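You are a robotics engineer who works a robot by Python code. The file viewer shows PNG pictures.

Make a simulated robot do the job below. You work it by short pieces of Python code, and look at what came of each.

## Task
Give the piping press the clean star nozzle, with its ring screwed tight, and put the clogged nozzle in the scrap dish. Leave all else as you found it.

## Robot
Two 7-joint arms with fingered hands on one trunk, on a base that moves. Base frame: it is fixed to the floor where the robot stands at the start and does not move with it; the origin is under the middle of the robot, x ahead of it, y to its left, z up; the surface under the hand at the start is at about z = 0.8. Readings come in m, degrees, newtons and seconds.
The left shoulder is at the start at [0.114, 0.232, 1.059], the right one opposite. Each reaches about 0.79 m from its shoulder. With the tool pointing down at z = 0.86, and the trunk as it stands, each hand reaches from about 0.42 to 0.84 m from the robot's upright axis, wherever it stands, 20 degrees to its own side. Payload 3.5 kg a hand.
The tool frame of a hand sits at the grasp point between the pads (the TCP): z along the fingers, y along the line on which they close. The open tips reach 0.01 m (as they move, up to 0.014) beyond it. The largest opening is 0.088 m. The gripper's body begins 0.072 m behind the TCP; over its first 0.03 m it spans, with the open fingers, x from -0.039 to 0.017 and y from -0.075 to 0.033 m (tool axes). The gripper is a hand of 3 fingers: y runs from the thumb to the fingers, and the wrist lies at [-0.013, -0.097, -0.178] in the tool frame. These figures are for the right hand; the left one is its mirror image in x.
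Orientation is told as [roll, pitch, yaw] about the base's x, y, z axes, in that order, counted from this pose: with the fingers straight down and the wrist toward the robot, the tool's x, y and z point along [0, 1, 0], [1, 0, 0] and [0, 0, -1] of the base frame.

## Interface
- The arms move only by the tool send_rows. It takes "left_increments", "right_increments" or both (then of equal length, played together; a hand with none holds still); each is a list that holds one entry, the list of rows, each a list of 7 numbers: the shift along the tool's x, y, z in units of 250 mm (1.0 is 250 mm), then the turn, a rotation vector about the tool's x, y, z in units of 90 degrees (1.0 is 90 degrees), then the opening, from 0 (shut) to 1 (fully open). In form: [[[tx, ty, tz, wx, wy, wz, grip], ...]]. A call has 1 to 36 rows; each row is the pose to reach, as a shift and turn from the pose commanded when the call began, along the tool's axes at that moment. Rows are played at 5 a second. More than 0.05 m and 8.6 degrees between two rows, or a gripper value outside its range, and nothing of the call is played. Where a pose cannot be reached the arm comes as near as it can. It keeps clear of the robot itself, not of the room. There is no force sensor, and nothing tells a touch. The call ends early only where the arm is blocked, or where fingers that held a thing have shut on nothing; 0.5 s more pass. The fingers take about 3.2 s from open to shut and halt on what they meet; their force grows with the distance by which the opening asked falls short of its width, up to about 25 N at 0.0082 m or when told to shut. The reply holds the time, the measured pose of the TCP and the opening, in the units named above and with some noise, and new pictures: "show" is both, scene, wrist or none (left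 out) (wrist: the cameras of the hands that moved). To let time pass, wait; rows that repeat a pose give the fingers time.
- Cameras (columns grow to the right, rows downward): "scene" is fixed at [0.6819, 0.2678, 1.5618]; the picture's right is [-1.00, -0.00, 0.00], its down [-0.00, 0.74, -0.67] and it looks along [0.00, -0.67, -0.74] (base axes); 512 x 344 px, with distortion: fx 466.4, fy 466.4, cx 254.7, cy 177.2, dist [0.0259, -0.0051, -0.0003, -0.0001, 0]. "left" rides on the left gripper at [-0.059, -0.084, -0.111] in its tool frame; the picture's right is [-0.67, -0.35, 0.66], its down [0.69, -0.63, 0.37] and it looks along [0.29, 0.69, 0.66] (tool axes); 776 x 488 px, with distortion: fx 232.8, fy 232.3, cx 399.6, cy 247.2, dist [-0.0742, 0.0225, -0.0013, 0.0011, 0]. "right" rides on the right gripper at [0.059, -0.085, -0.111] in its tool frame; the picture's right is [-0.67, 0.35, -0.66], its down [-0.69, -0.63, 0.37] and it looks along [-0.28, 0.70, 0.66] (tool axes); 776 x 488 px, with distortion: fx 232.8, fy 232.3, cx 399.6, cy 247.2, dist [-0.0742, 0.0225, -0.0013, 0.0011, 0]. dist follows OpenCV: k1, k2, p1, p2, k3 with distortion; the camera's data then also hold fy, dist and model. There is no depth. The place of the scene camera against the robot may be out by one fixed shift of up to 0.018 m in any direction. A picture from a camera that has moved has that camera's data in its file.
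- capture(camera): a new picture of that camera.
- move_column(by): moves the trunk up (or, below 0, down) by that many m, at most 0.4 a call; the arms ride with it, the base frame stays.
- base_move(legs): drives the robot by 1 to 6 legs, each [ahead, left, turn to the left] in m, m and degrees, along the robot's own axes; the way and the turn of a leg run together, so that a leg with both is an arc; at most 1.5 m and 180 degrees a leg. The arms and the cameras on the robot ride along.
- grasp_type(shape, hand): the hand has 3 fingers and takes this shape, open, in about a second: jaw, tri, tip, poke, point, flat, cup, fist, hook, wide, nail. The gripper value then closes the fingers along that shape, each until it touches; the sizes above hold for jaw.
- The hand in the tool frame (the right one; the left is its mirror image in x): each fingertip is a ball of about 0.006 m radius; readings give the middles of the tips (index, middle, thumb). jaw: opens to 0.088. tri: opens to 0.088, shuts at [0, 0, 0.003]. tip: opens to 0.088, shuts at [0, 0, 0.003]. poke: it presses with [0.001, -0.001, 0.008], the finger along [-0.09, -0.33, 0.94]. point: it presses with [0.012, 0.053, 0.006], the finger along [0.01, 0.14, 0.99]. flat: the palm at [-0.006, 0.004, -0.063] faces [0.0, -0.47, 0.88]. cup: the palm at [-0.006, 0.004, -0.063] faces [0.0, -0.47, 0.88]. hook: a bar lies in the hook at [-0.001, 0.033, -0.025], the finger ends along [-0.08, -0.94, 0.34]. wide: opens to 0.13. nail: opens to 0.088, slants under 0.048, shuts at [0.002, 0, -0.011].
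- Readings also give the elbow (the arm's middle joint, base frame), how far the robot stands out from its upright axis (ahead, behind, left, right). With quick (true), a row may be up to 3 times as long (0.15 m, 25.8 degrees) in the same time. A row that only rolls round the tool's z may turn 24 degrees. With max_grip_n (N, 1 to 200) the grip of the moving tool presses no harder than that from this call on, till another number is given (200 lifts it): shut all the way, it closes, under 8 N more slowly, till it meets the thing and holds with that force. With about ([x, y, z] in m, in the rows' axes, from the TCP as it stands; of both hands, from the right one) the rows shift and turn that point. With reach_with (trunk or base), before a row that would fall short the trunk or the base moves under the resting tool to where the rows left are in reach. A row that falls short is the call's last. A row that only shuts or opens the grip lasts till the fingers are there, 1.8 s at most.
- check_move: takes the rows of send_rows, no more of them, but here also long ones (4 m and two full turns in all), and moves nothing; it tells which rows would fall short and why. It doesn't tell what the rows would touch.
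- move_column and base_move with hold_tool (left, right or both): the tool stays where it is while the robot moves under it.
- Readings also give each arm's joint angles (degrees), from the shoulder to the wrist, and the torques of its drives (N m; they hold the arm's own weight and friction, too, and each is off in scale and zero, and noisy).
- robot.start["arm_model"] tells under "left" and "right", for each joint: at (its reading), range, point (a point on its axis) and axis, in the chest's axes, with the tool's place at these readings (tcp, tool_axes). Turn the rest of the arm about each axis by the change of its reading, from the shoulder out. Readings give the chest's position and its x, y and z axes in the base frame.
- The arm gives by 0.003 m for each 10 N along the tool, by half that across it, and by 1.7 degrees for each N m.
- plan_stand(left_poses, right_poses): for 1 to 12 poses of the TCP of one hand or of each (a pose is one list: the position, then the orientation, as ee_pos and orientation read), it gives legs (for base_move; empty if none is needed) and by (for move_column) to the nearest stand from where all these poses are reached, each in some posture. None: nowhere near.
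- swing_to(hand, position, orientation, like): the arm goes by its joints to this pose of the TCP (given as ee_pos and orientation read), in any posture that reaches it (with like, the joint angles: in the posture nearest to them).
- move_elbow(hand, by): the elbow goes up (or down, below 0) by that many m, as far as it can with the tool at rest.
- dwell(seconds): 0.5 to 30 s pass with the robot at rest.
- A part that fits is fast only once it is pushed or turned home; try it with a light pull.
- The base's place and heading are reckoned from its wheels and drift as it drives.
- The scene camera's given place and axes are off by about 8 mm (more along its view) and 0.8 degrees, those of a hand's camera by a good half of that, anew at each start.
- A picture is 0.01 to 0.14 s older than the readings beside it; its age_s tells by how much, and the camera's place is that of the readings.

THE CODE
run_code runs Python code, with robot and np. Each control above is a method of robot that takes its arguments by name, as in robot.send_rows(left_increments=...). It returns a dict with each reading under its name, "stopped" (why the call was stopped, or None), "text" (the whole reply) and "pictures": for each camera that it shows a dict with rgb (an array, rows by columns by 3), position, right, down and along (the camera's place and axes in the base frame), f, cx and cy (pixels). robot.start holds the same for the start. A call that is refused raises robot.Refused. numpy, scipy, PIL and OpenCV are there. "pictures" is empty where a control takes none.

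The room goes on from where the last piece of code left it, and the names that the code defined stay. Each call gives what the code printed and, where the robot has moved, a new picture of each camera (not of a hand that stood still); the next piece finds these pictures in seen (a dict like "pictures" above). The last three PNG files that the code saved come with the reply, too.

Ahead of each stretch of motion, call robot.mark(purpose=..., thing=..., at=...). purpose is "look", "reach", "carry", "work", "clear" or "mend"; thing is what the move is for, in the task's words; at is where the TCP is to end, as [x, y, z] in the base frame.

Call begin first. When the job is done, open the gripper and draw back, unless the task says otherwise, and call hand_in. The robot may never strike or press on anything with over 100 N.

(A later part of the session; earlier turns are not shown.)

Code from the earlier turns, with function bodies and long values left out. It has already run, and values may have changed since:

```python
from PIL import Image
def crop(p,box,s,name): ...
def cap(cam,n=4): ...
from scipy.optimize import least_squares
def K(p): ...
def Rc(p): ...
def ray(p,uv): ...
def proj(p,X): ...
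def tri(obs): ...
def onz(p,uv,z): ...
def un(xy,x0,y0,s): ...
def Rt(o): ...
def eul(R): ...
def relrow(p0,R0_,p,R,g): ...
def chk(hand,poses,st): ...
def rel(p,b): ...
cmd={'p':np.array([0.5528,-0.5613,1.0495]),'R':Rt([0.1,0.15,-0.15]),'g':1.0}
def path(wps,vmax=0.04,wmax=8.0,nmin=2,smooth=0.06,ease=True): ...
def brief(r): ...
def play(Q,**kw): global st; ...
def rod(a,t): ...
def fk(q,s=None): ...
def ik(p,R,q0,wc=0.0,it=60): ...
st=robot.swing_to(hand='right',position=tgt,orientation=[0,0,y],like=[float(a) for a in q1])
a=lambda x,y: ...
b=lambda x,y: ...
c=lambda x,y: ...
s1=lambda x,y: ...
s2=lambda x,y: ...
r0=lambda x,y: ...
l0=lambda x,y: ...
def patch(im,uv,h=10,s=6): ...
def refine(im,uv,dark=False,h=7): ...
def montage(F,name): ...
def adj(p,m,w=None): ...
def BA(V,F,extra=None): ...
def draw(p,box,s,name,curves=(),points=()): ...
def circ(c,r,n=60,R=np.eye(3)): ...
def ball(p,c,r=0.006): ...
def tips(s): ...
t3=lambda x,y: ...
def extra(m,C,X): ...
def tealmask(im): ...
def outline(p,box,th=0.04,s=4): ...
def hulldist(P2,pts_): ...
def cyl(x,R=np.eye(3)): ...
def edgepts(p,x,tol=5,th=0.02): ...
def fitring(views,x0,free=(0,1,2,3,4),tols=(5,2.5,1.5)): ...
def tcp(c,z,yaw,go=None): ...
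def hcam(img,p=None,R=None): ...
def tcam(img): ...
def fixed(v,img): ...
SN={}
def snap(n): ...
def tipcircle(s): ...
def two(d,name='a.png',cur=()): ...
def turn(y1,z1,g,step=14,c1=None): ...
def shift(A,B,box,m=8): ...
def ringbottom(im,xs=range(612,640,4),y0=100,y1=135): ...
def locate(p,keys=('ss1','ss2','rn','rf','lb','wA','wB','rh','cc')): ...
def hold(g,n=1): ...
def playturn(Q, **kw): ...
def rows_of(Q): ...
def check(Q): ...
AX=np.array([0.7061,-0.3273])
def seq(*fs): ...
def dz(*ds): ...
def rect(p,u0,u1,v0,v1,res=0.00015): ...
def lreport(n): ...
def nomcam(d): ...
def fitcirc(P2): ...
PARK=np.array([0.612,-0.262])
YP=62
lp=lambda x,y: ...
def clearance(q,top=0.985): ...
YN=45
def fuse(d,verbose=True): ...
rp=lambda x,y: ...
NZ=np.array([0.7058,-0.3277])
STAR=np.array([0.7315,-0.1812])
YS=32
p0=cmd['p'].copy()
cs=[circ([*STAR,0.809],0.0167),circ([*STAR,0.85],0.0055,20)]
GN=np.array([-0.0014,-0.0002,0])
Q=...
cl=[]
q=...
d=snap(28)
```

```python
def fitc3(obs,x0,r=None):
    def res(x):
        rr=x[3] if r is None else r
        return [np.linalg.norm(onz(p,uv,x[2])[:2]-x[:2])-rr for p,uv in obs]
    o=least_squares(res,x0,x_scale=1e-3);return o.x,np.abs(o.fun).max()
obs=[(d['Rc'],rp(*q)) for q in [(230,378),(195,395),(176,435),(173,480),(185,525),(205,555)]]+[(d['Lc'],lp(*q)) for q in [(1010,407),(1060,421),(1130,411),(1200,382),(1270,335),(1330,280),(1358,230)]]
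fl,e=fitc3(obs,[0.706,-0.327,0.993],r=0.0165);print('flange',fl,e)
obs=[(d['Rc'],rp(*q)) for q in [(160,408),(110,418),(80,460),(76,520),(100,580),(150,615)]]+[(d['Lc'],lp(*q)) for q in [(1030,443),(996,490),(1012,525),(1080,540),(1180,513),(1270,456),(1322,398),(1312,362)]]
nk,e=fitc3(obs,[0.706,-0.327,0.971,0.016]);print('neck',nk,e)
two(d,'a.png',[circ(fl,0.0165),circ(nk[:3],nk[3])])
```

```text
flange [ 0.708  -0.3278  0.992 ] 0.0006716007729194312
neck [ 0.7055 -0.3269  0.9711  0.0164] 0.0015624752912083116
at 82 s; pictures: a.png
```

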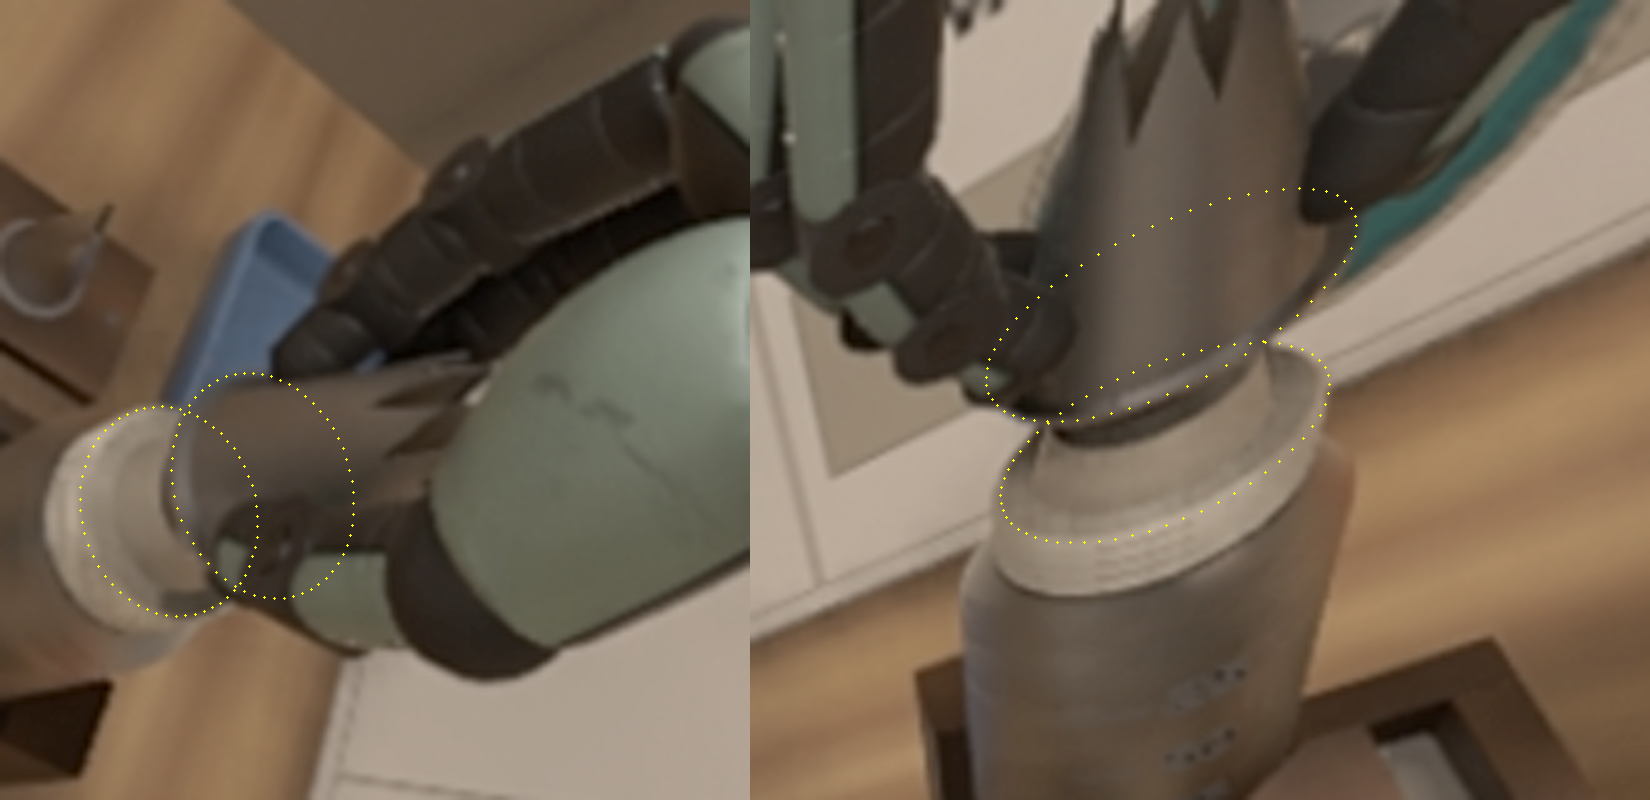

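```python
p0=cmd['p']+[-0.0019,0.0002,0]
Q=np.array([list(p0+[0,0,-z])+[0,0,YN,0.1] for z in (0.004,0.010,0.015,0.019,0.021)]);assert check(Q)
play(Q);d=snap(29);fuse(d);lreport(29)
two(d,'a.png',[circ([0.7059,-0.3274,0.972],0.0165)])
```

```text
5 every row is in reach ... 
t 83.7 stopped None pos [0.7041, -0.3246, 0.9883] ori [0.2, 0.0, 44.7] w 0.0167 
 tips [[0.0065, 0.0115, 0.0026], [-0.0092, 0.0133, 0.0034], [-0.0007, -0.0161, 0.0017]] 
 q [105.7, 66.1, -68.2, 102.3, 113.4, -72.8, 38.5] tau [11.54, 3.21, 5.3, -0.58, 0.13, 0.12, -0.03] 
 left [0.6676, -0.1099, 1.0486] chest [0.187, -0.2219, 1.0479] cmd [ 0.7031 -0.3264  0.987 ] 45.0
fused [ 0.7036 -0.3247  0.9884] [ 0.2   0.06 44.86] minus cmd mm [0.6 1.7 1.4] n 5 cost 5.3
29 stand (array([-0.4,  0.4]), 0.99) wing (array([-0.2,  0. ]), 0.97) label (array([-0.2,  0.6]), 0.82) ringbot [nan nan nan nan nan nan nan]
at 84 s; pictures: scene, right, a.png
```

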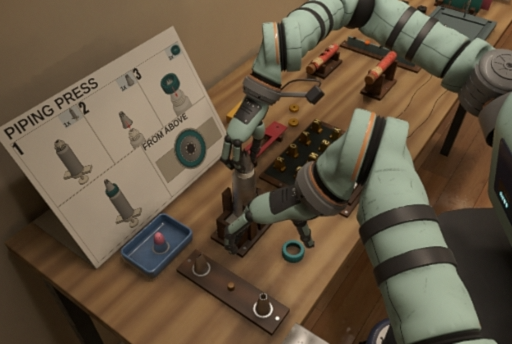

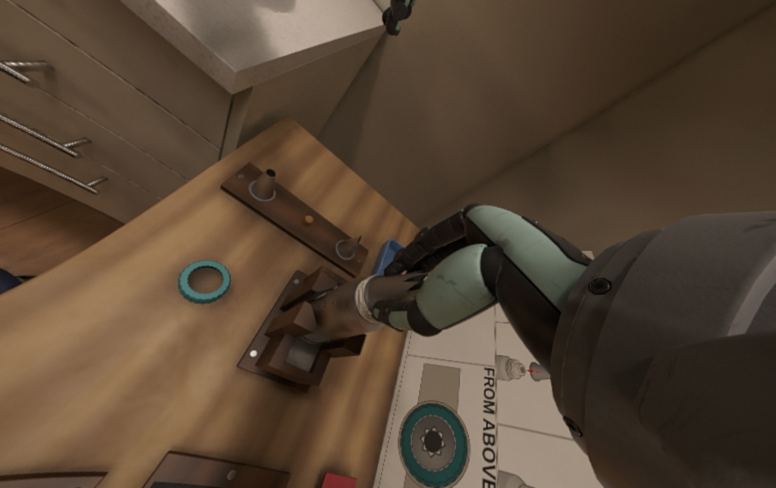

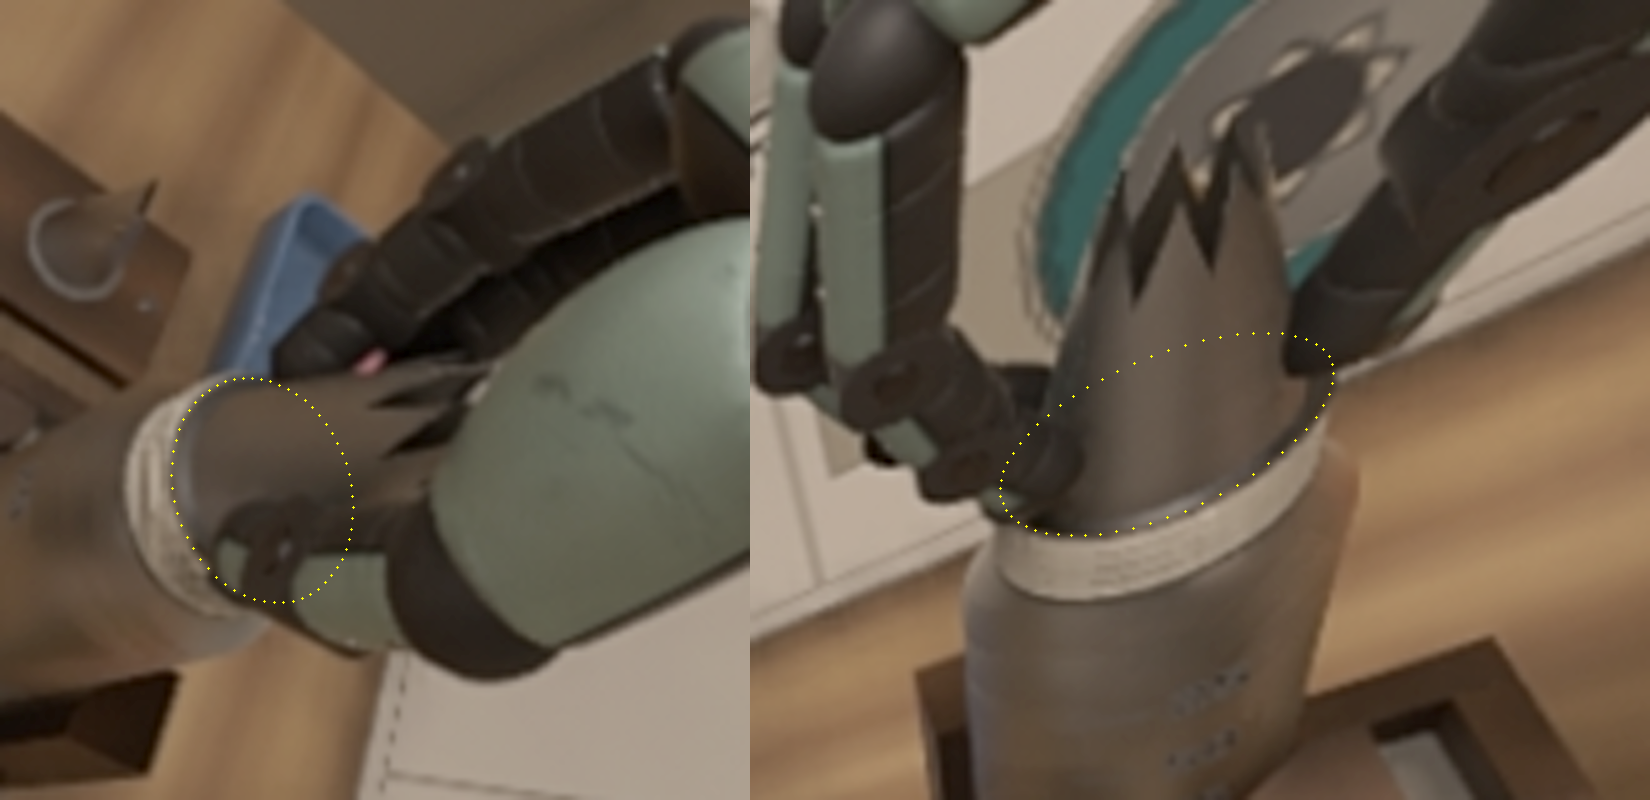

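```python
print(fitring([SN[28]['Rc'],SN[29]['Rc'],SN[24]['Lc'],SN[24]['Sc'],SN[20]['Rc']],[*PARK,0.818,0.0161,0.021],free=(0,1,2)))
xr,e=fitring([SN[28]['Rc'],SN[29]['Rc'],SN[23]['Rc']],[0.6124,-0.2647,0.818,0.0161,0.0208],free=(0,1));print(xr,e)
RP=xr[:2].copy();GO=np.array([-0.0015,0,0])
Q=seq(lambda:hold(0.45),lambda:dz(0.008,0.024))
Q2=seq(lambda:Q,lambda:path([(cmd['p']+[0,0,0.04],YN,0.5),(tcp(RP+[0.008,-0.005],1.03,54),54,0.6),(tcp(RP,0.90,YP),YP,0.64),(tcp(RP,0.838,YP),YP,0.64)],smooth=0.05))
print(Q2[:,[0,1,2,5]]);assert check(Q2)
robot.mark(purpose='reach',thing='ring of the piping press',at=tcp(RP,0.8145,YP).tolist())
play(Q2,max_grip_n=15);d=snap(30);fuse(d);lreport(30)
print(fitring([d['Rc']],xr,free=(0,1)),fitring([d['Rc'],SN[28]['Rc'],SN[29]['Rc']],xr))
two(d,'a.png',[cyl(xr)[::2],circ([0.7059,-0.3274,0.972],0.0165)])
```

```text
(array([ 0.6125, -0.2647,  0.8154,  0.0161,  0.021 ]), np.float64(0.33654486659025995))
[ 0.6125 -0.2652  0.818   0.0161  0.0208] 0.3439494016659239
[[ 0.7031 -0.3264  0.987  45.    ]
 [ 0.7031 -0.3264  0.995  45.    ]
 [ 0.7031 -0.3264  1.011  45.    ]
 [ 0.7023 -0.3259  1.0292 45.0767]
 [ 0.6876 -0.3158  1.0459 46.6642]
 [ 0.6573 -0.2952  1.0395 49.9143]
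 [ 0.6286 -0.2757  1.029  53.1867]
 [ 0.6176 -0.2683  0.9997 55.8493]
 [ 0.6151 -0.2668  0.9614 58.2245]
 [ 0.6127 -0.2654  0.9229 60.5526]
 [ 0.6113 -0.2646  0.8843 61.9026]
 [ 0.6112 -0.2645  0.8534 61.9992]
 [ 0.6112 -0.2645  0.838  62.    ]]
13 every row is in reach ... 
t 87.8 stopped None pos [0.6123, -0.2635, 0.8364] ori [0.3, -0.2, 62.0] w 0.0547 
 tips [[0.0046, 0.0342, 0.0032], [-0.0105, 0.0343, 0.003], [0.0003, -0.0345, 0.0024]] 
 q [89.0, 59.3, -72.3, 119.3, 88.4, -58.7, 38.1] tau [11.58, 3.71, 5.68, 0.22, -0.07, 0.31, -0.04] 
 left [0.6674, -0.1099, 1.0488] chest [0.1879, -0.2211, 1.048] cmd [ 0.6112 -0.2645  0.838 ] 62.00000000000001
fused [ 0.6118 -0.2637  0.8374] [ 0.23 -0.12 62.02] minus cmd mm [ 0.6  0.8 -0.6] n 3 cost 2.7
30 stand (array([-8. ,  1.4]), 0.18) wing (array([-0.8,  0.2]), 0.99) label (array([-0.8,  0.2]), 0.89) ringbot [nan nan nan nan nan nan nan]
(array([ 0.6109, -0.2652,  0.818 ,  0.0161,  0.0208]), np.float64(0.6121939830177894)) (array([ 0.6127, -0.264 ,  0.8143,  0.0151,  0.0209]), np.float64(0.24088356164322278))
at 88 s; pictures: scene, right, a.png
```

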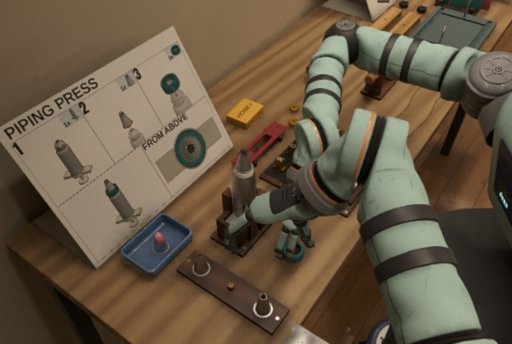

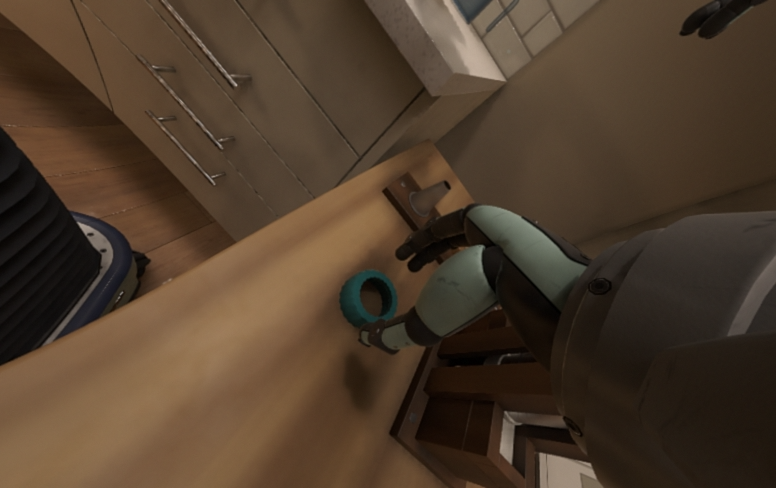

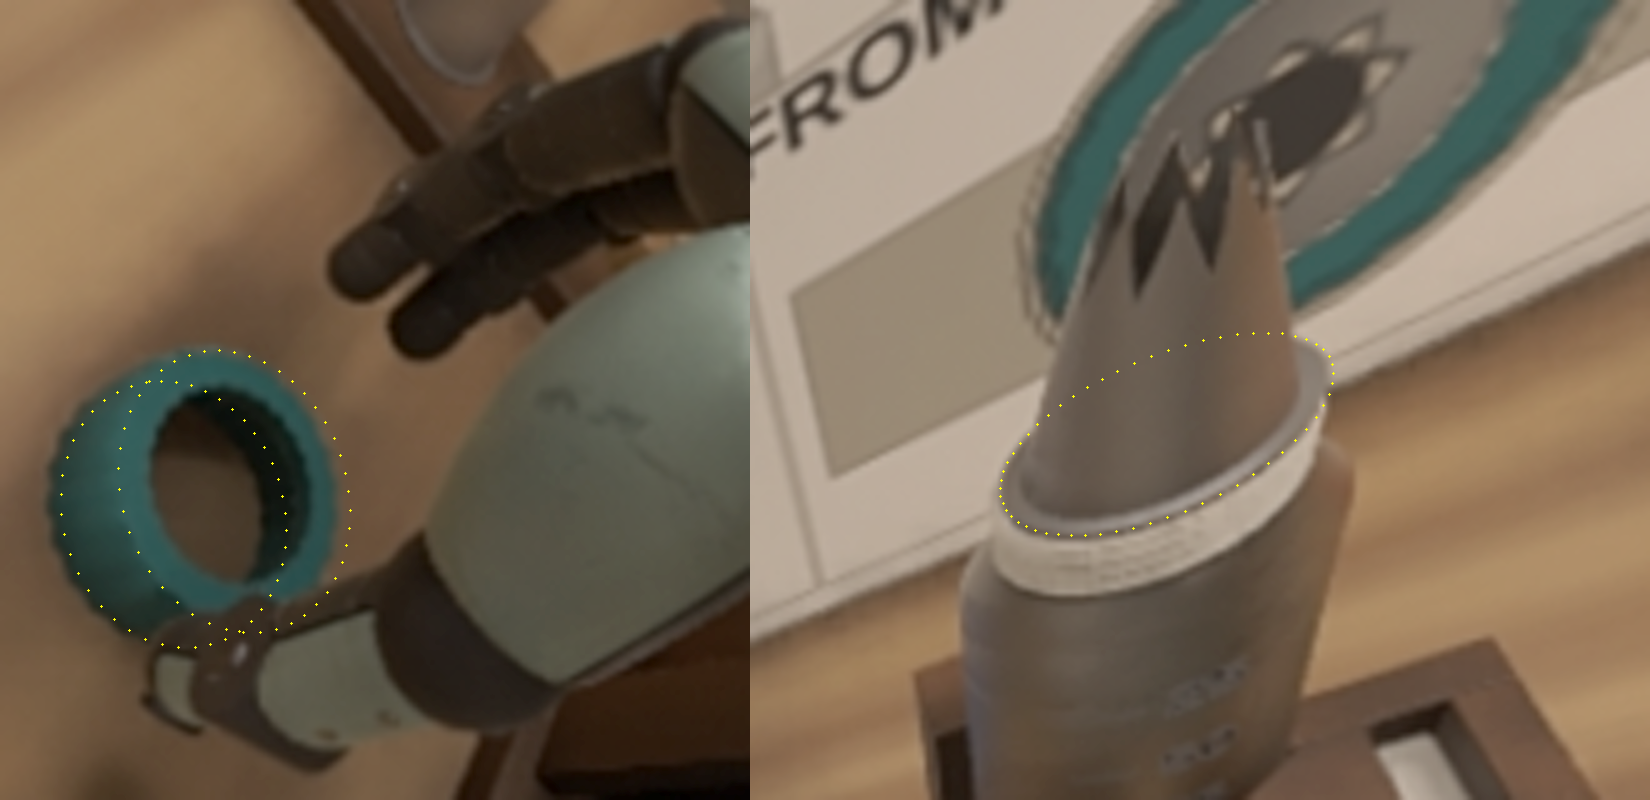

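```python
cmd['p']=cmd['p']+[0.0006,0.0008,-0.0004]
RP=np.array([0.6127,-0.2641])
Q=seq(lambda:path([(tcp(RP,0.8120,YP),YP,0.58)],vmax=0.015),lambda:hold(0.3));assert check(Q)
play(Q);d=snap(31);fuse(d);print(tipcircle(st))
xr,e=fitring([d['Rc']],[*RP,0.8148,0.0158,0.0209],free=(0,1));print(xr,e,d['Rf'].T@(xr[:3]-d['pf']))
Image.fromarray(np.hstack([draw(d['Rc'],(330,230,460,360),6,None,[cyl(xr)[::2]]),draw(SN[19]['Rc'],(330,230,460,360),6,None)])).save('a.png')
```

```text
5 every row is in reach ... 
t 89.8 stopped None pos [0.6108, -0.2634, 0.8132] ori [0.3, -0.1, 62.0] w 0.0364 
 tips [[0.0055, 0.0244, 0.0029], [-0.0098, 0.0259, 0.0028], [0.0003, -0.0245, 0.0023]] 
 q [86.0, 58.1, -73.2, 118.9, 84.0, -57.3, 38.3] tau [11.77, 4.31, 5.8, 0.9, -0.06, 0.27, 0.01] 
 left [0.6676, -0.1099, 1.0485] chest [0.188, -0.2211, 1.0479] cmd [ 0.6114 -0.2634  0.812 ] 62.0
fused [ 0.6107 -0.2632  0.8129] [ 0.22 -0.1  61.99] minus cmd mm [-0.7  0.2  0.9] n 1 cost 1.8
[-0.0045  0.0007  0.0257]
[ 0.614  -0.2631  0.8148  0.0158  0.0209] 0.41016785956608715 [-0.0029  0.0017 -0.0019]
at 90 s; pictures: scene, right, a.png
```

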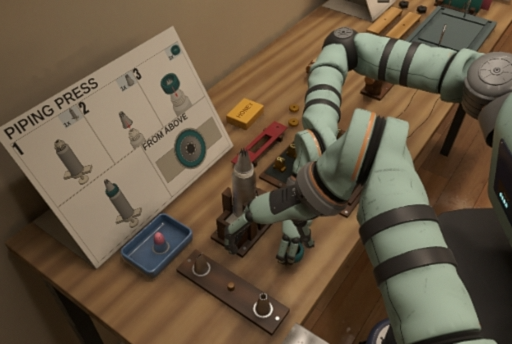

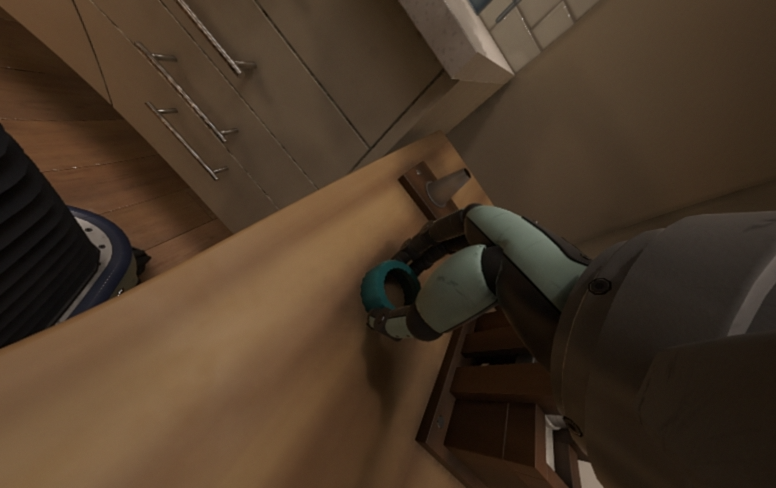

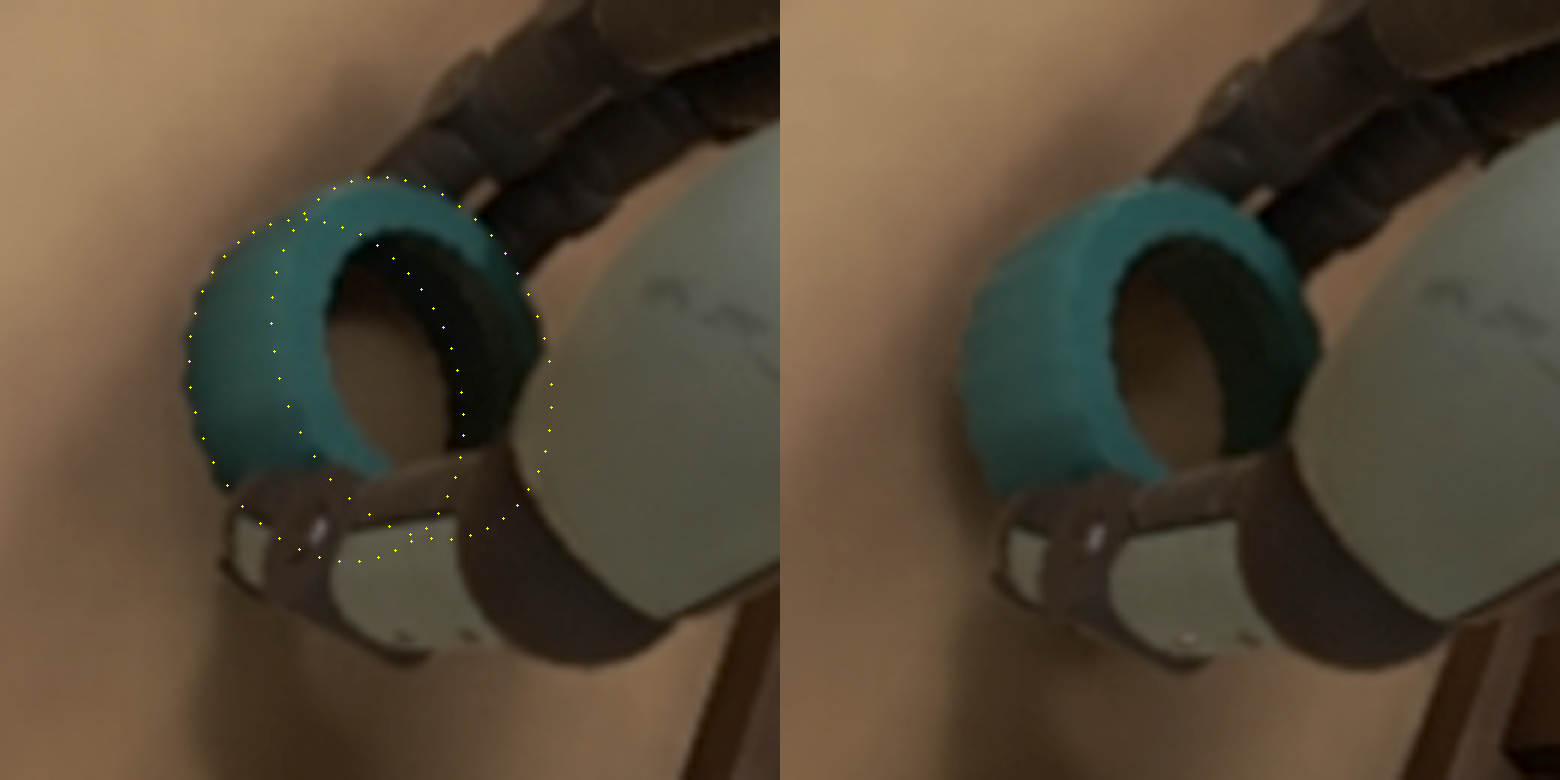

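```python
GO=np.array([-0.0023,0.0008,0]);AX=np.array([0.7057,-0.3275]);YR=116
Q=seq(lambda:dz(0.006),lambda:path([(tcp(RP,0.90,66),66,0.3),(tcp(RP+[0.004,-0.003],1.05,92),92,0.3),(tcp(AX,1.065,YR),YR,0.3),(tcp(AX,1.017,YR),YR,0.3)],smooth=0.04))
print(Q[:,[0,1,2,5]]);assert check(Q)
q=np.array(st['right_joint angles']);cl=[]
for w in Q:
    q,e,el=ik(w[:3],Rt(w[3:6]),q);cl.append(clearance(q,1.015)[0].min())
print(np.round(cl,3));assert min(cl)>0.06
robot.mark(purpose='carry',thing='ring of the piping press',at=tcp(AX,0.984,YR).tolist())
play(Q);d=snap(32);fuse(d);lreport(32)
xr,e=fitring([d['Rc'],d['Lc']],[*AX,1.019,0.0158,0.0209],free=(0,1,2));print(xr,e,d['Rf'].T@(xr[:3]-d['pf']))
two(d,'a.png',[cyl(xr)[::2],circ([0.7059,-0.3274,0.972],0.0165)])
```

```text
[[  0.6114  -0.2634   0.818   62.    ]
 [  0.6111  -0.2635   0.8367  62.912 ]
 [  0.6106  -0.2637   0.8741  64.7802]
 [  0.6107  -0.2643   0.9115  68.2648]
 [  0.6116  -0.2652   0.9488  74.4653]
 [  0.6127  -0.2662   0.9862  80.9416]
 [  0.6139  -0.2674   1.0233  87.4273]
 [  0.6243  -0.2747   1.0493  94.2516]
 [  0.6505  -0.2927   1.056  101.6676]
 [  0.6783  -0.3117   1.0606 109.128 ]
 [  0.7003  -0.3267   1.0563 115.0104]
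 [  0.7039  -0.3292   1.0318 115.9772]
 [  0.704   -0.3292   1.017  116.    ]]
13 every row is in reach ... 
[0.082 0.082 0.081 0.08  0.079 0.092 0.116 0.131 0.128 0.131 0.124 0.102 0.087]
t 93.9 stopped None pos [0.7024, -0.328, 1.019] ori [0.1, 0.2, 116.0] w 0.0356 
 tips [[0.0055, 0.0244, 0.0029], [-0.0098, 0.0259, 0.0028], [0.0003, -0.0245, 0.0023]] 
 q [136.4, 48.1, -122.4, 63.9, -37.9, 98.2, 56.6] tau [14.74, 2.16, 3.74, -3.58, 0.42, 0.18, 0.04] 
 left [0.6675, -0.1097, 1.0487] chest [0.1884, -0.2209, 1.0478] cmd [ 0.704  -0.3292  1.017 ] 115.99999999999999
fused [ 0.7027 -0.328   1.0186] [  0.14   0.15 116.03] minus cmd mm [-1.3  1.3  1.6] n 5 cost 0.6
32 stand (array([-0.4,  0.4]), 0.99) wing (array([-0.4,  0. ]), 0.99) label (array([-0.4,  0. ]), 0.83) ringbot [nan nan nan nan nan nan nan]
[ 0.7038 -0.3248  1.0195  0.0158  0.0209] 0.4291685214251473 [-0.0024  0.0023 -0.0008]
at 94 s; pictures: scene, right, a.png
```

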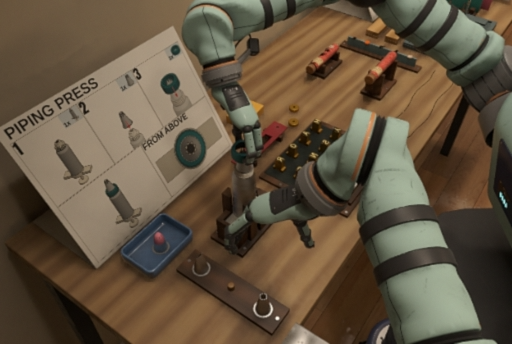

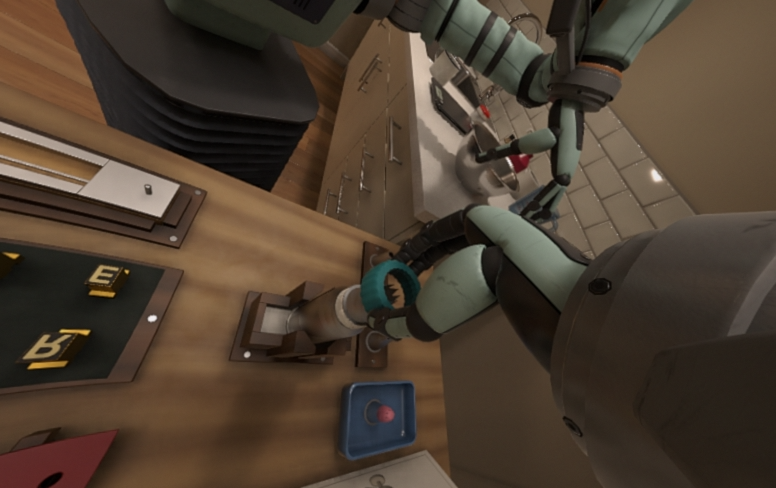

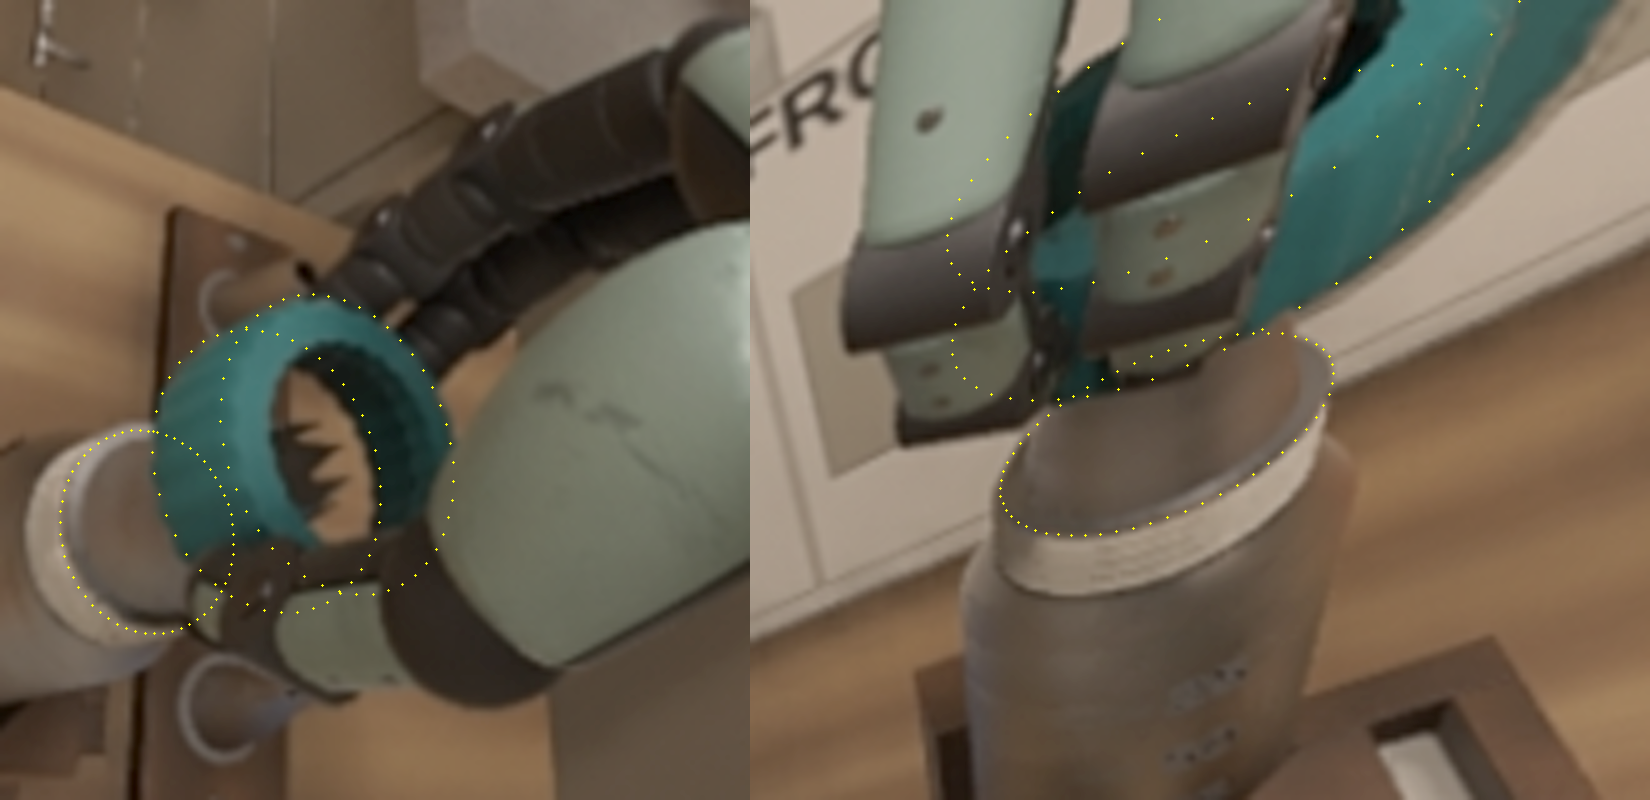

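```python
cmd['p']=cmd['p']+[-0.0012,0.0012,0.0012]
GO=np.array([-0.0024,0.0014,0]);AX=np.array([0.7057,-0.3274])
p0=tcp(AX,1.0,YR)
Q=np.array([[p0[0],p0[1],z,0,0,YR,0.3] for z in (1.012,1.002,0.994,0.9895)]);assert check(Q)
play(Q);d=snap(33);fuse(d);lreport(33)
xr,e=fitring([d['Rc'],d['Lc']],[*AX,0.991,0.0158,0.0209],free=(0,1,2));print(xr,e,d['Rf'].T@(xr[:3]-d['pf']))
d18=SN[18];d18['Lc']=fixed('L1',d18['L']);x18,e=fitring([d18['Rc'],d18['Lc']],[*AX,0.991,0.0158,0.0209],free=(0,1,2));print('18',x18,e)
two(d,'a.png',[cyl(xr)[::2],circ([0.7059,-0.3274,0.972],0.0165)])
check(turn(-78,0.982,0.3,step=15));check(turn(200,0.984,0.3,step=10))
```

```text
4 every row is in reach ... 
t 95.2 stopped None pos [0.7064, -0.329, 0.9899] ori [0.1, 0.2, 116.0] w 0.0356 
 tips [[0.0055, 0.0244, 0.0029], [-0.0098, 0.0259, 0.0028], [0.0003, -0.0245, 0.0023]] 
 q [133.8, 48.1, -122.1, 65.5, -37.3, 94.3, 56.8] tau [14.7, 2.61, 3.9, -3.22, 0.37, 0.18, 0.02] 
 left [0.6676, -0.1097, 1.0485] chest [0.1876, -0.2214, 1.0481] cmd [ 0.7042 -0.3297  0.9895] 116.0
fused [ 0.7057 -0.329   0.9904] [  0.11   0.15 116.02] minus cmd mm [1.5 0.7 0.9] n 4 cost 0.4
33 stand (array([0. , 0.2]), 0.99) wing (array([-0.2,  0. ]), 0.99) label (array([-0.2,  0. ]), 0.89) ringbot [  nan   nan 108.9 108.    nan   nan   nan]
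[ 0.7083 -0.3267  0.9911  0.0158  0.0209] 0.2659702903323762 [-0.0034  0.001  -0.0007]
18 [ 0.7077 -0.328   0.9911  0.0158  0.0209] 0.46488733503468893
15 right hand would fall short: row 8, 9, 10, 11, 12, 13, 14, 1 ... (row 8: joint 5, 7 at its end (1 is at the shoulder); short by 0.001 m and 12.0 degrees; another posture of the arm reaches the last pose; with reach_with the robot looks for a place from which the ro
10 right hand would fall short: row 8, 9, 10 (row 8: joint 3, 6 ... (row 8: joint 3, 6 at its end (1 is at the shoulder); short by 0.004 m and 10.0 degrees; no clear posture reaches the last pose from here; it does with the base 0.1 m ahead and 0.0 to the left; it doe
at 95 s; pictures: scene, right, a.png
```

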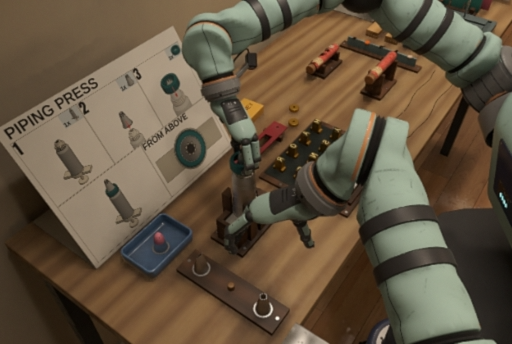

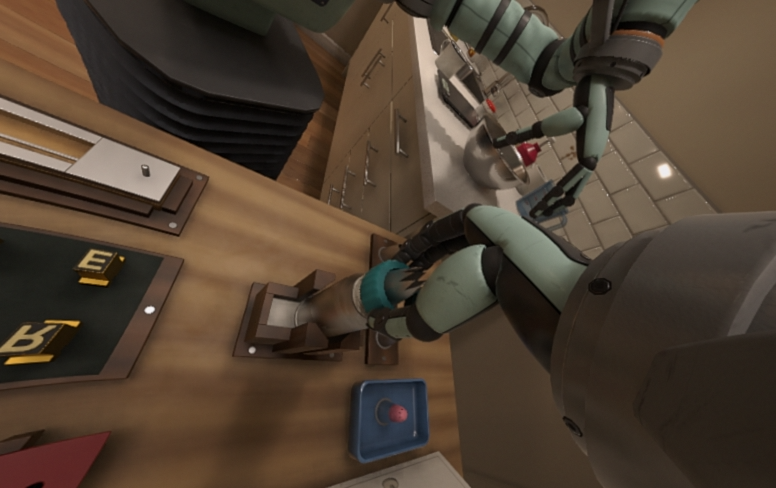

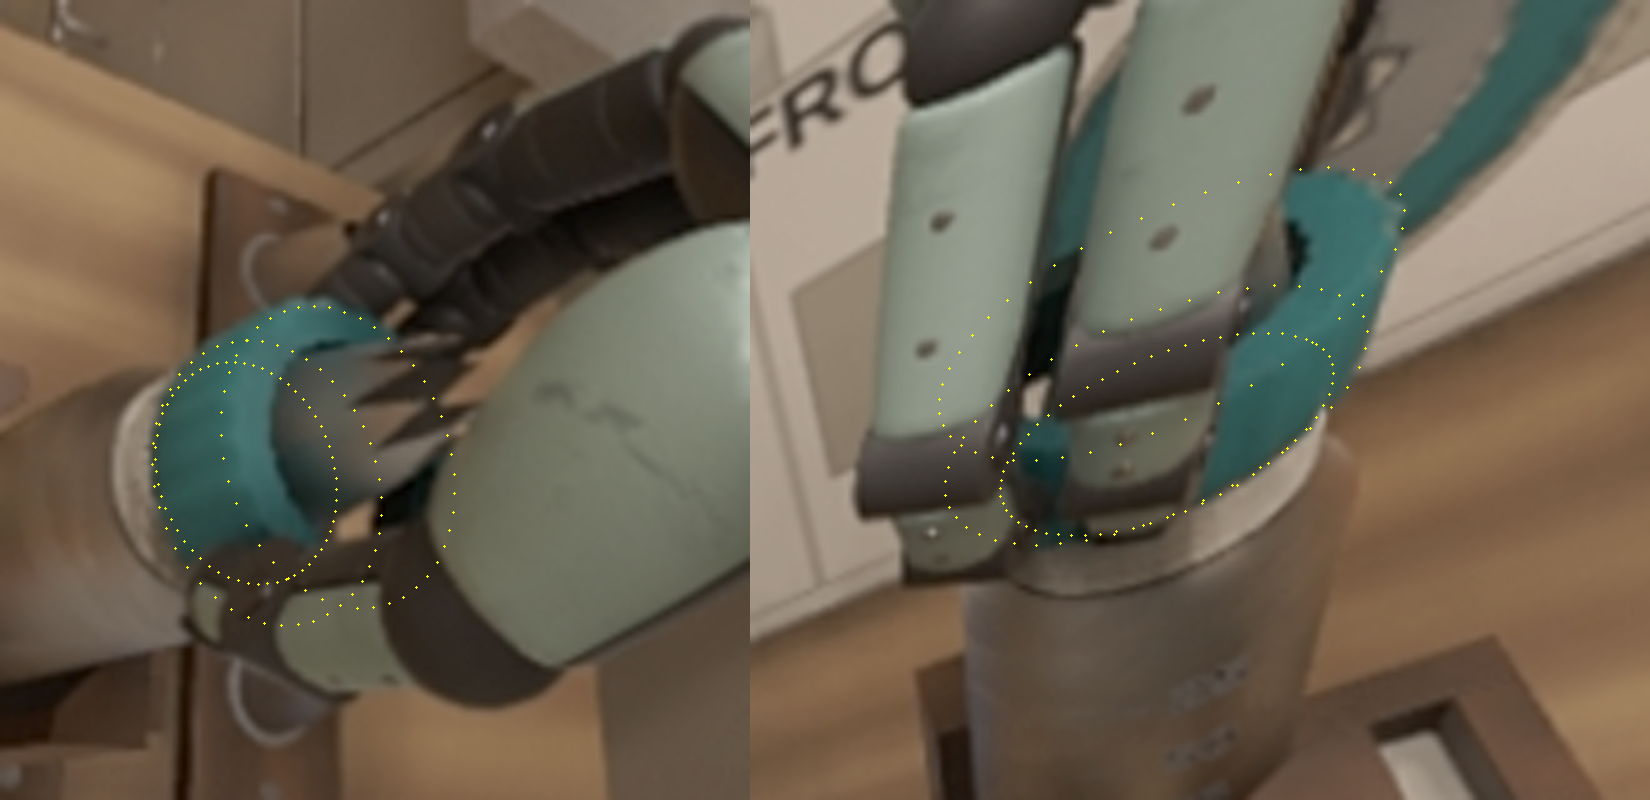

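```python
for y1 in (168,174,180):
  for y2 in (35,28,22):
    print(y1,y2,end=' ');check(seq(lambda:turn(y1,0.985,0.3,step=20),lambda:turn(y2,0.982,0.3,step=18),lambda:turn(y1,0.982,0.3,step=23),lambda:turn(y2,0.975,0.3,step=20)))
q=np.array(st['right_joint angles'])
for y in (130,150,170,180):
    q,e,el=ik(tcp(AX,0.975,y),Rt([0,0,y]),q);print(y,q.round(),round(e,4),el.round(3),clearance(q,1.015))
```

```text
168 35 28 every row is in reach ... 
168 28 30 every row is in reach ... 
168 22 31 every row is in reach ... 
174 35 30 every row is in reach ... 
174 28 31 right hand would fall short: row 14, 15, 31 (row 14: joint 3 ... (row 14: joint 3, 7 at its end (1 is at the shoulder); short by 0.002 m and 8.0 degrees; another posture of the arm reaches the last pose; with reach_with the robot looks for a place from which the ro
174 22 31 right hand would fall short: row 13, 14, 15, 30, 31 (row 13: ... (row 13: joint 3, 7 at its end (1 is at the shoulder); short by 0.002 m and 6.0 degrees; another posture of the arm reaches the last pose; with reach_with the robot looks for a place from which the ro
180 35 32 right hand would fall short: row 5 (row 5: joint 3, 6 at its ... (row 5: joint 3, 6 at its end (1 is at the shoulder); short by 0.002 m and 6.0 degrees; another posture of the arm reaches the last pose; with reach_with the robot looks for a place from which the row
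180 28 32 right hand would fall short: row 5, 15, 16, 32 (row 5: joint ... (row 5: joint 3, 6 at its end (1 is at the shoulder); short by 0.002 m and 6.0 degrees; another posture of the arm reaches the last pose; with reach_with the robot looks for a place from which the row
180 22 32 right hand would fall short: row 5, 14, 15, 16, 31, 32 (row  ... (row 5: joint 3, 6 at its end (1 is at the shoulder); short by 0.002 m and 6.0 degrees; another posture of the arm reaches the last pose; with reach_with the robot looks for a place from which the row
130 [ 130.   43. -121.   58.  -44.  107.   39.] 0.0 [ 0.514 -0.507  1.19 ] (array([0.1578, 0.104 , 0.0451]), np.float64(0.23243258040843265), array([ 0.777, -0.396,  1.153]), array([ 0.755, -0.371,  1.109]))
150 [ 128.   34. -123.   45.  -58.  130.    8.] 0.0 [ 0.527 -0.466  1.173] (array([0.1502, 0.104 , 0.0451]), np.float64(0.23337608721157108), array([ 0.796, -0.368,  1.153]), array([ 0.767, -0.351,  1.109]))
170 [ 128.   25. -131.   34.  -77.  155.  -32.] 0.0 [ 0.531 -0.422  1.158] (array([0.1404, 0.104 , 0.0451]), np.float64(0.2444808541975572), array([ 0.804, -0.334,  1.153]), array([ 0.772, -0.329,  1.109]))
180 [ 133.   -0. -141.   16. -122.  159. -138.] 0.338 [ 0.497 -0.292  1.115] (array([0.1852, 0.177 , 0.1131]), np.float64(0.3655212046785841), array([ 0.735, -0.145,  1.179]), array([ 0.733, -0.183,  1.14 ]))
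at 95 s; pictures: scene
```

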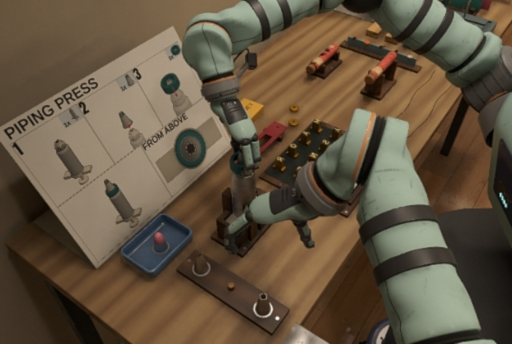

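```python
cmd['p']=cmd['p']+[0.0014,0.0006,0.0006]
GO=np.array([-0.0026,0.0012,0])
Q=turn(165,0.9858,0.3,step=8.3)
Q[:,2]=np.interp(np.arange(1,len(Q)+1),[0,2,len(Q)],[cmd['p'][2],cmd['p'][2]-0.0003,0.9858])
for w in Q: w[:3]=tcp(AX,w[2],w[5])
assert check(Q)
play(Q);d=snap(34);fuse(d);lreport(34)
xr,e=fitring([d['Rc'],d['Lc']],[*AX,0.987,0.0158,0.0209],free=(0,1,2));print(xr,e,d['Rf'].T@(xr[:3]-d['pf']))
for n,z in ((4,0.977),(8,0.979),(11,0.98),(13,0.982),(15,0.984),(17,0.985)):
    dd=SN[n];dd['Lc']=fixed('L1',dd['L']);print(n,fitring([dd['Rc'],dd['Lc']],[*AX,z,0.0158,0.0209],free=(0,1,2)))
two(d,'a.png',[cyl(xr)[::2]])
```

```text
8 every row is in reach ... 
t 97.3 stopped None pos [0.7088, -0.329, 0.9861] ori [-0.1, -0.3, 164.7] w 0.035 
 tips [[0.0055, 0.0244, 0.0029], [-0.0098, 0.0259, 0.0028], [0.0009, -0.0238, 0.0015]] 
 q [128.6, 27.6, -128.3, 35.7, -74.7, 152.1, -22.9] tau [15.98, 4.4, 2.01, -3.91, 0.17, 0.03, -0.02] 
 left [0.6674, -0.1095, 1.0486] chest [0.1874, -0.2211, 1.0481] cmd [ 0.7062 -0.3302  0.9858] 165.0
fused [ 0.7079 -0.3298  0.9857] [ -0.03  -0.3  164.83] minus cmd mm [ 1.7  0.4 -0.1] n 4 cost 5.6
34 stand (array([-0.4,  0.2]), 0.99) wing (array([-1.2, -0.2]), 0.97) label (array([-2.4, -0.6]), 0.47) ringbot [114.2 114.4 114.6 114.  113.6 113.  111.6]
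[ 0.7074 -0.3262  0.9859  0.0158  0.0209] 0.27356439334161564 [-0.0033  0.0014 -0.0001]
4 (array([ 0.7052, -0.3269,  0.9768,  0.0158,  0.0209]), np.float64(0.3101214034253985))
8 (array([ 0.7052, -0.3261,  0.9787,  0.0158,  0.0209]), np.float64(0.3864127398792334))
11 (array([ 0.705 , -0.3278,  0.9798,  0.0158,  0.0209]), np.float64(0.34711510576921967))
13 (array([ 0.7048, -0.3273,  0.9822,  0.0158,  0.0209]), np.float64(0.3689352889740576))
15 (array([ 0.7054, -0.3268,  0.9834,  0.0158,  0.0209]), np.float64(0.3457714588391383))
17 (array([ 0.705 , -0.3276,  0.9847,  0.0158,  0.0209]), np.float64(0.36249961821022225))
at 97 s; pictures: scene, right, a.png
```

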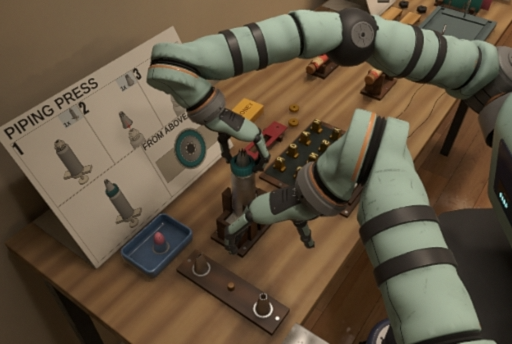

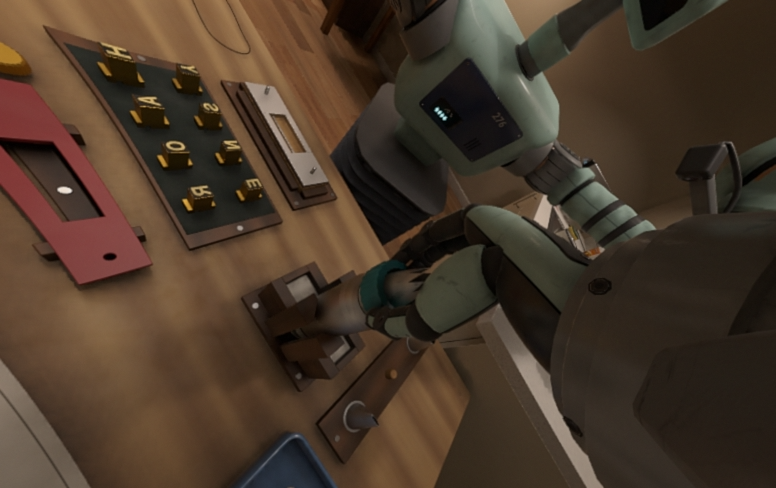

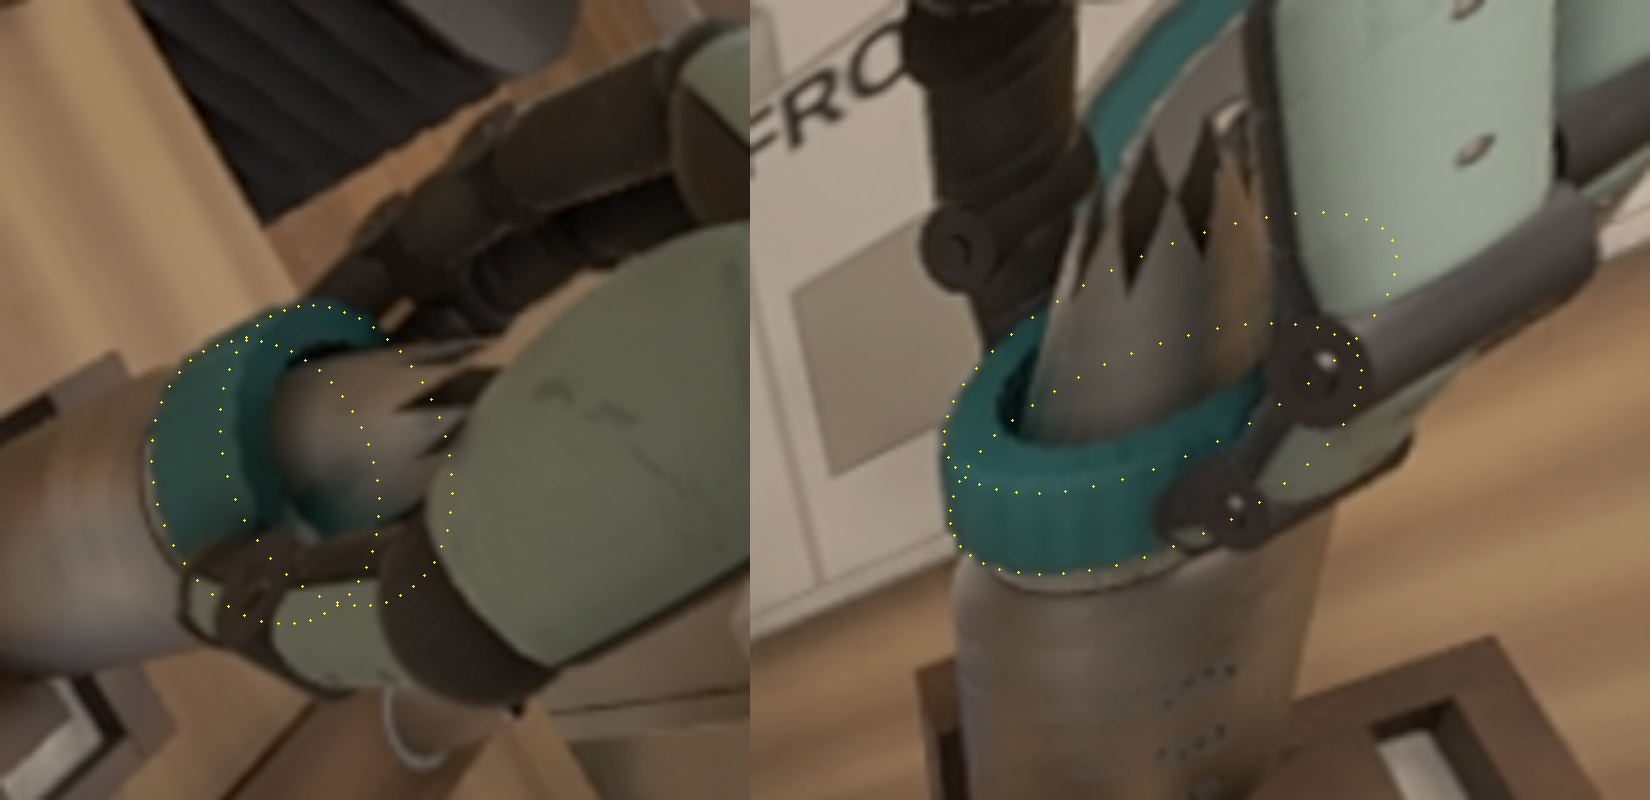

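```python
cmd['p']=cmd['p']+[0.0014,0.0004,0]
AX=np.array([0.7053,-0.3272]);GO=np.array([-0.0028,0.0012,0])
Q=seq(lambda:np.array([list(tcp(AX,0.9848,165))+[0,0,165,0.3]]),lambda:turn(28,0.9834,0.3,step=14));assert check(Q)
robot.mark(purpose='work',thing='ring of the piping press',at=Q[-1,:3].tolist())
play(Q);d=snap(35);fuse(d);lreport(35)
def ringz(d,z):
    xr,e=fitring([d['Rc'],d['Lc']],[*AX,z,0.0158,0.0209],free=(0,1,2));print('ring',xr[:3],round(e,2),'in tool',d['Rf'].T@(xr[:3]-d['pf']));return xr
xr=ringz(d,0.985)
two(d,'a.png',[cyl(xr)[::2]])
```

```text
12 every row is in reach ... 
t 100.8 stopped None pos [0.7013, -0.3272, 0.9845] ori [0.2, -0.3, 27.7] w 0.0349 
 tips [[0.0055, 0.0244, 0.0029], [-0.0096, 0.0247, 0.0029], [0.0009, -0.0238, 0.0015]] 
 q [80.7, 46.6, -28.4, 106.6, -157.3, 117.4, 173.6] tau [11.59, 4.72, 3.71, 0.67, 0.12, 0.48, -0.08] 
 left [0.6654, -0.1099, 1.0499] chest [0.1871, -0.221, 1.0481] cmd [ 0.7029 -0.3253  0.9834] 28.0
fused [ 0.7011 -0.3273  0.9839] [ 0.25 -0.36 27.82] minus cmd mm [-1.8 -2.   0.5] n 6 cost 2.9
35 stand (array([-0.4,  0.2]), 0.98) wing (array([0.6, 0.2]), 0.96) label (array([ 2.8, -1.4]), 0.55) ringbot [111.  112.2 113.  113.5 113.8 113.  113.1]
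ring [ 0.7042 -0.328   0.9855] 0.42 in tool [-0.002   0.0024 -0.0016]
at 101 s; pictures: scene, right, a.png
```

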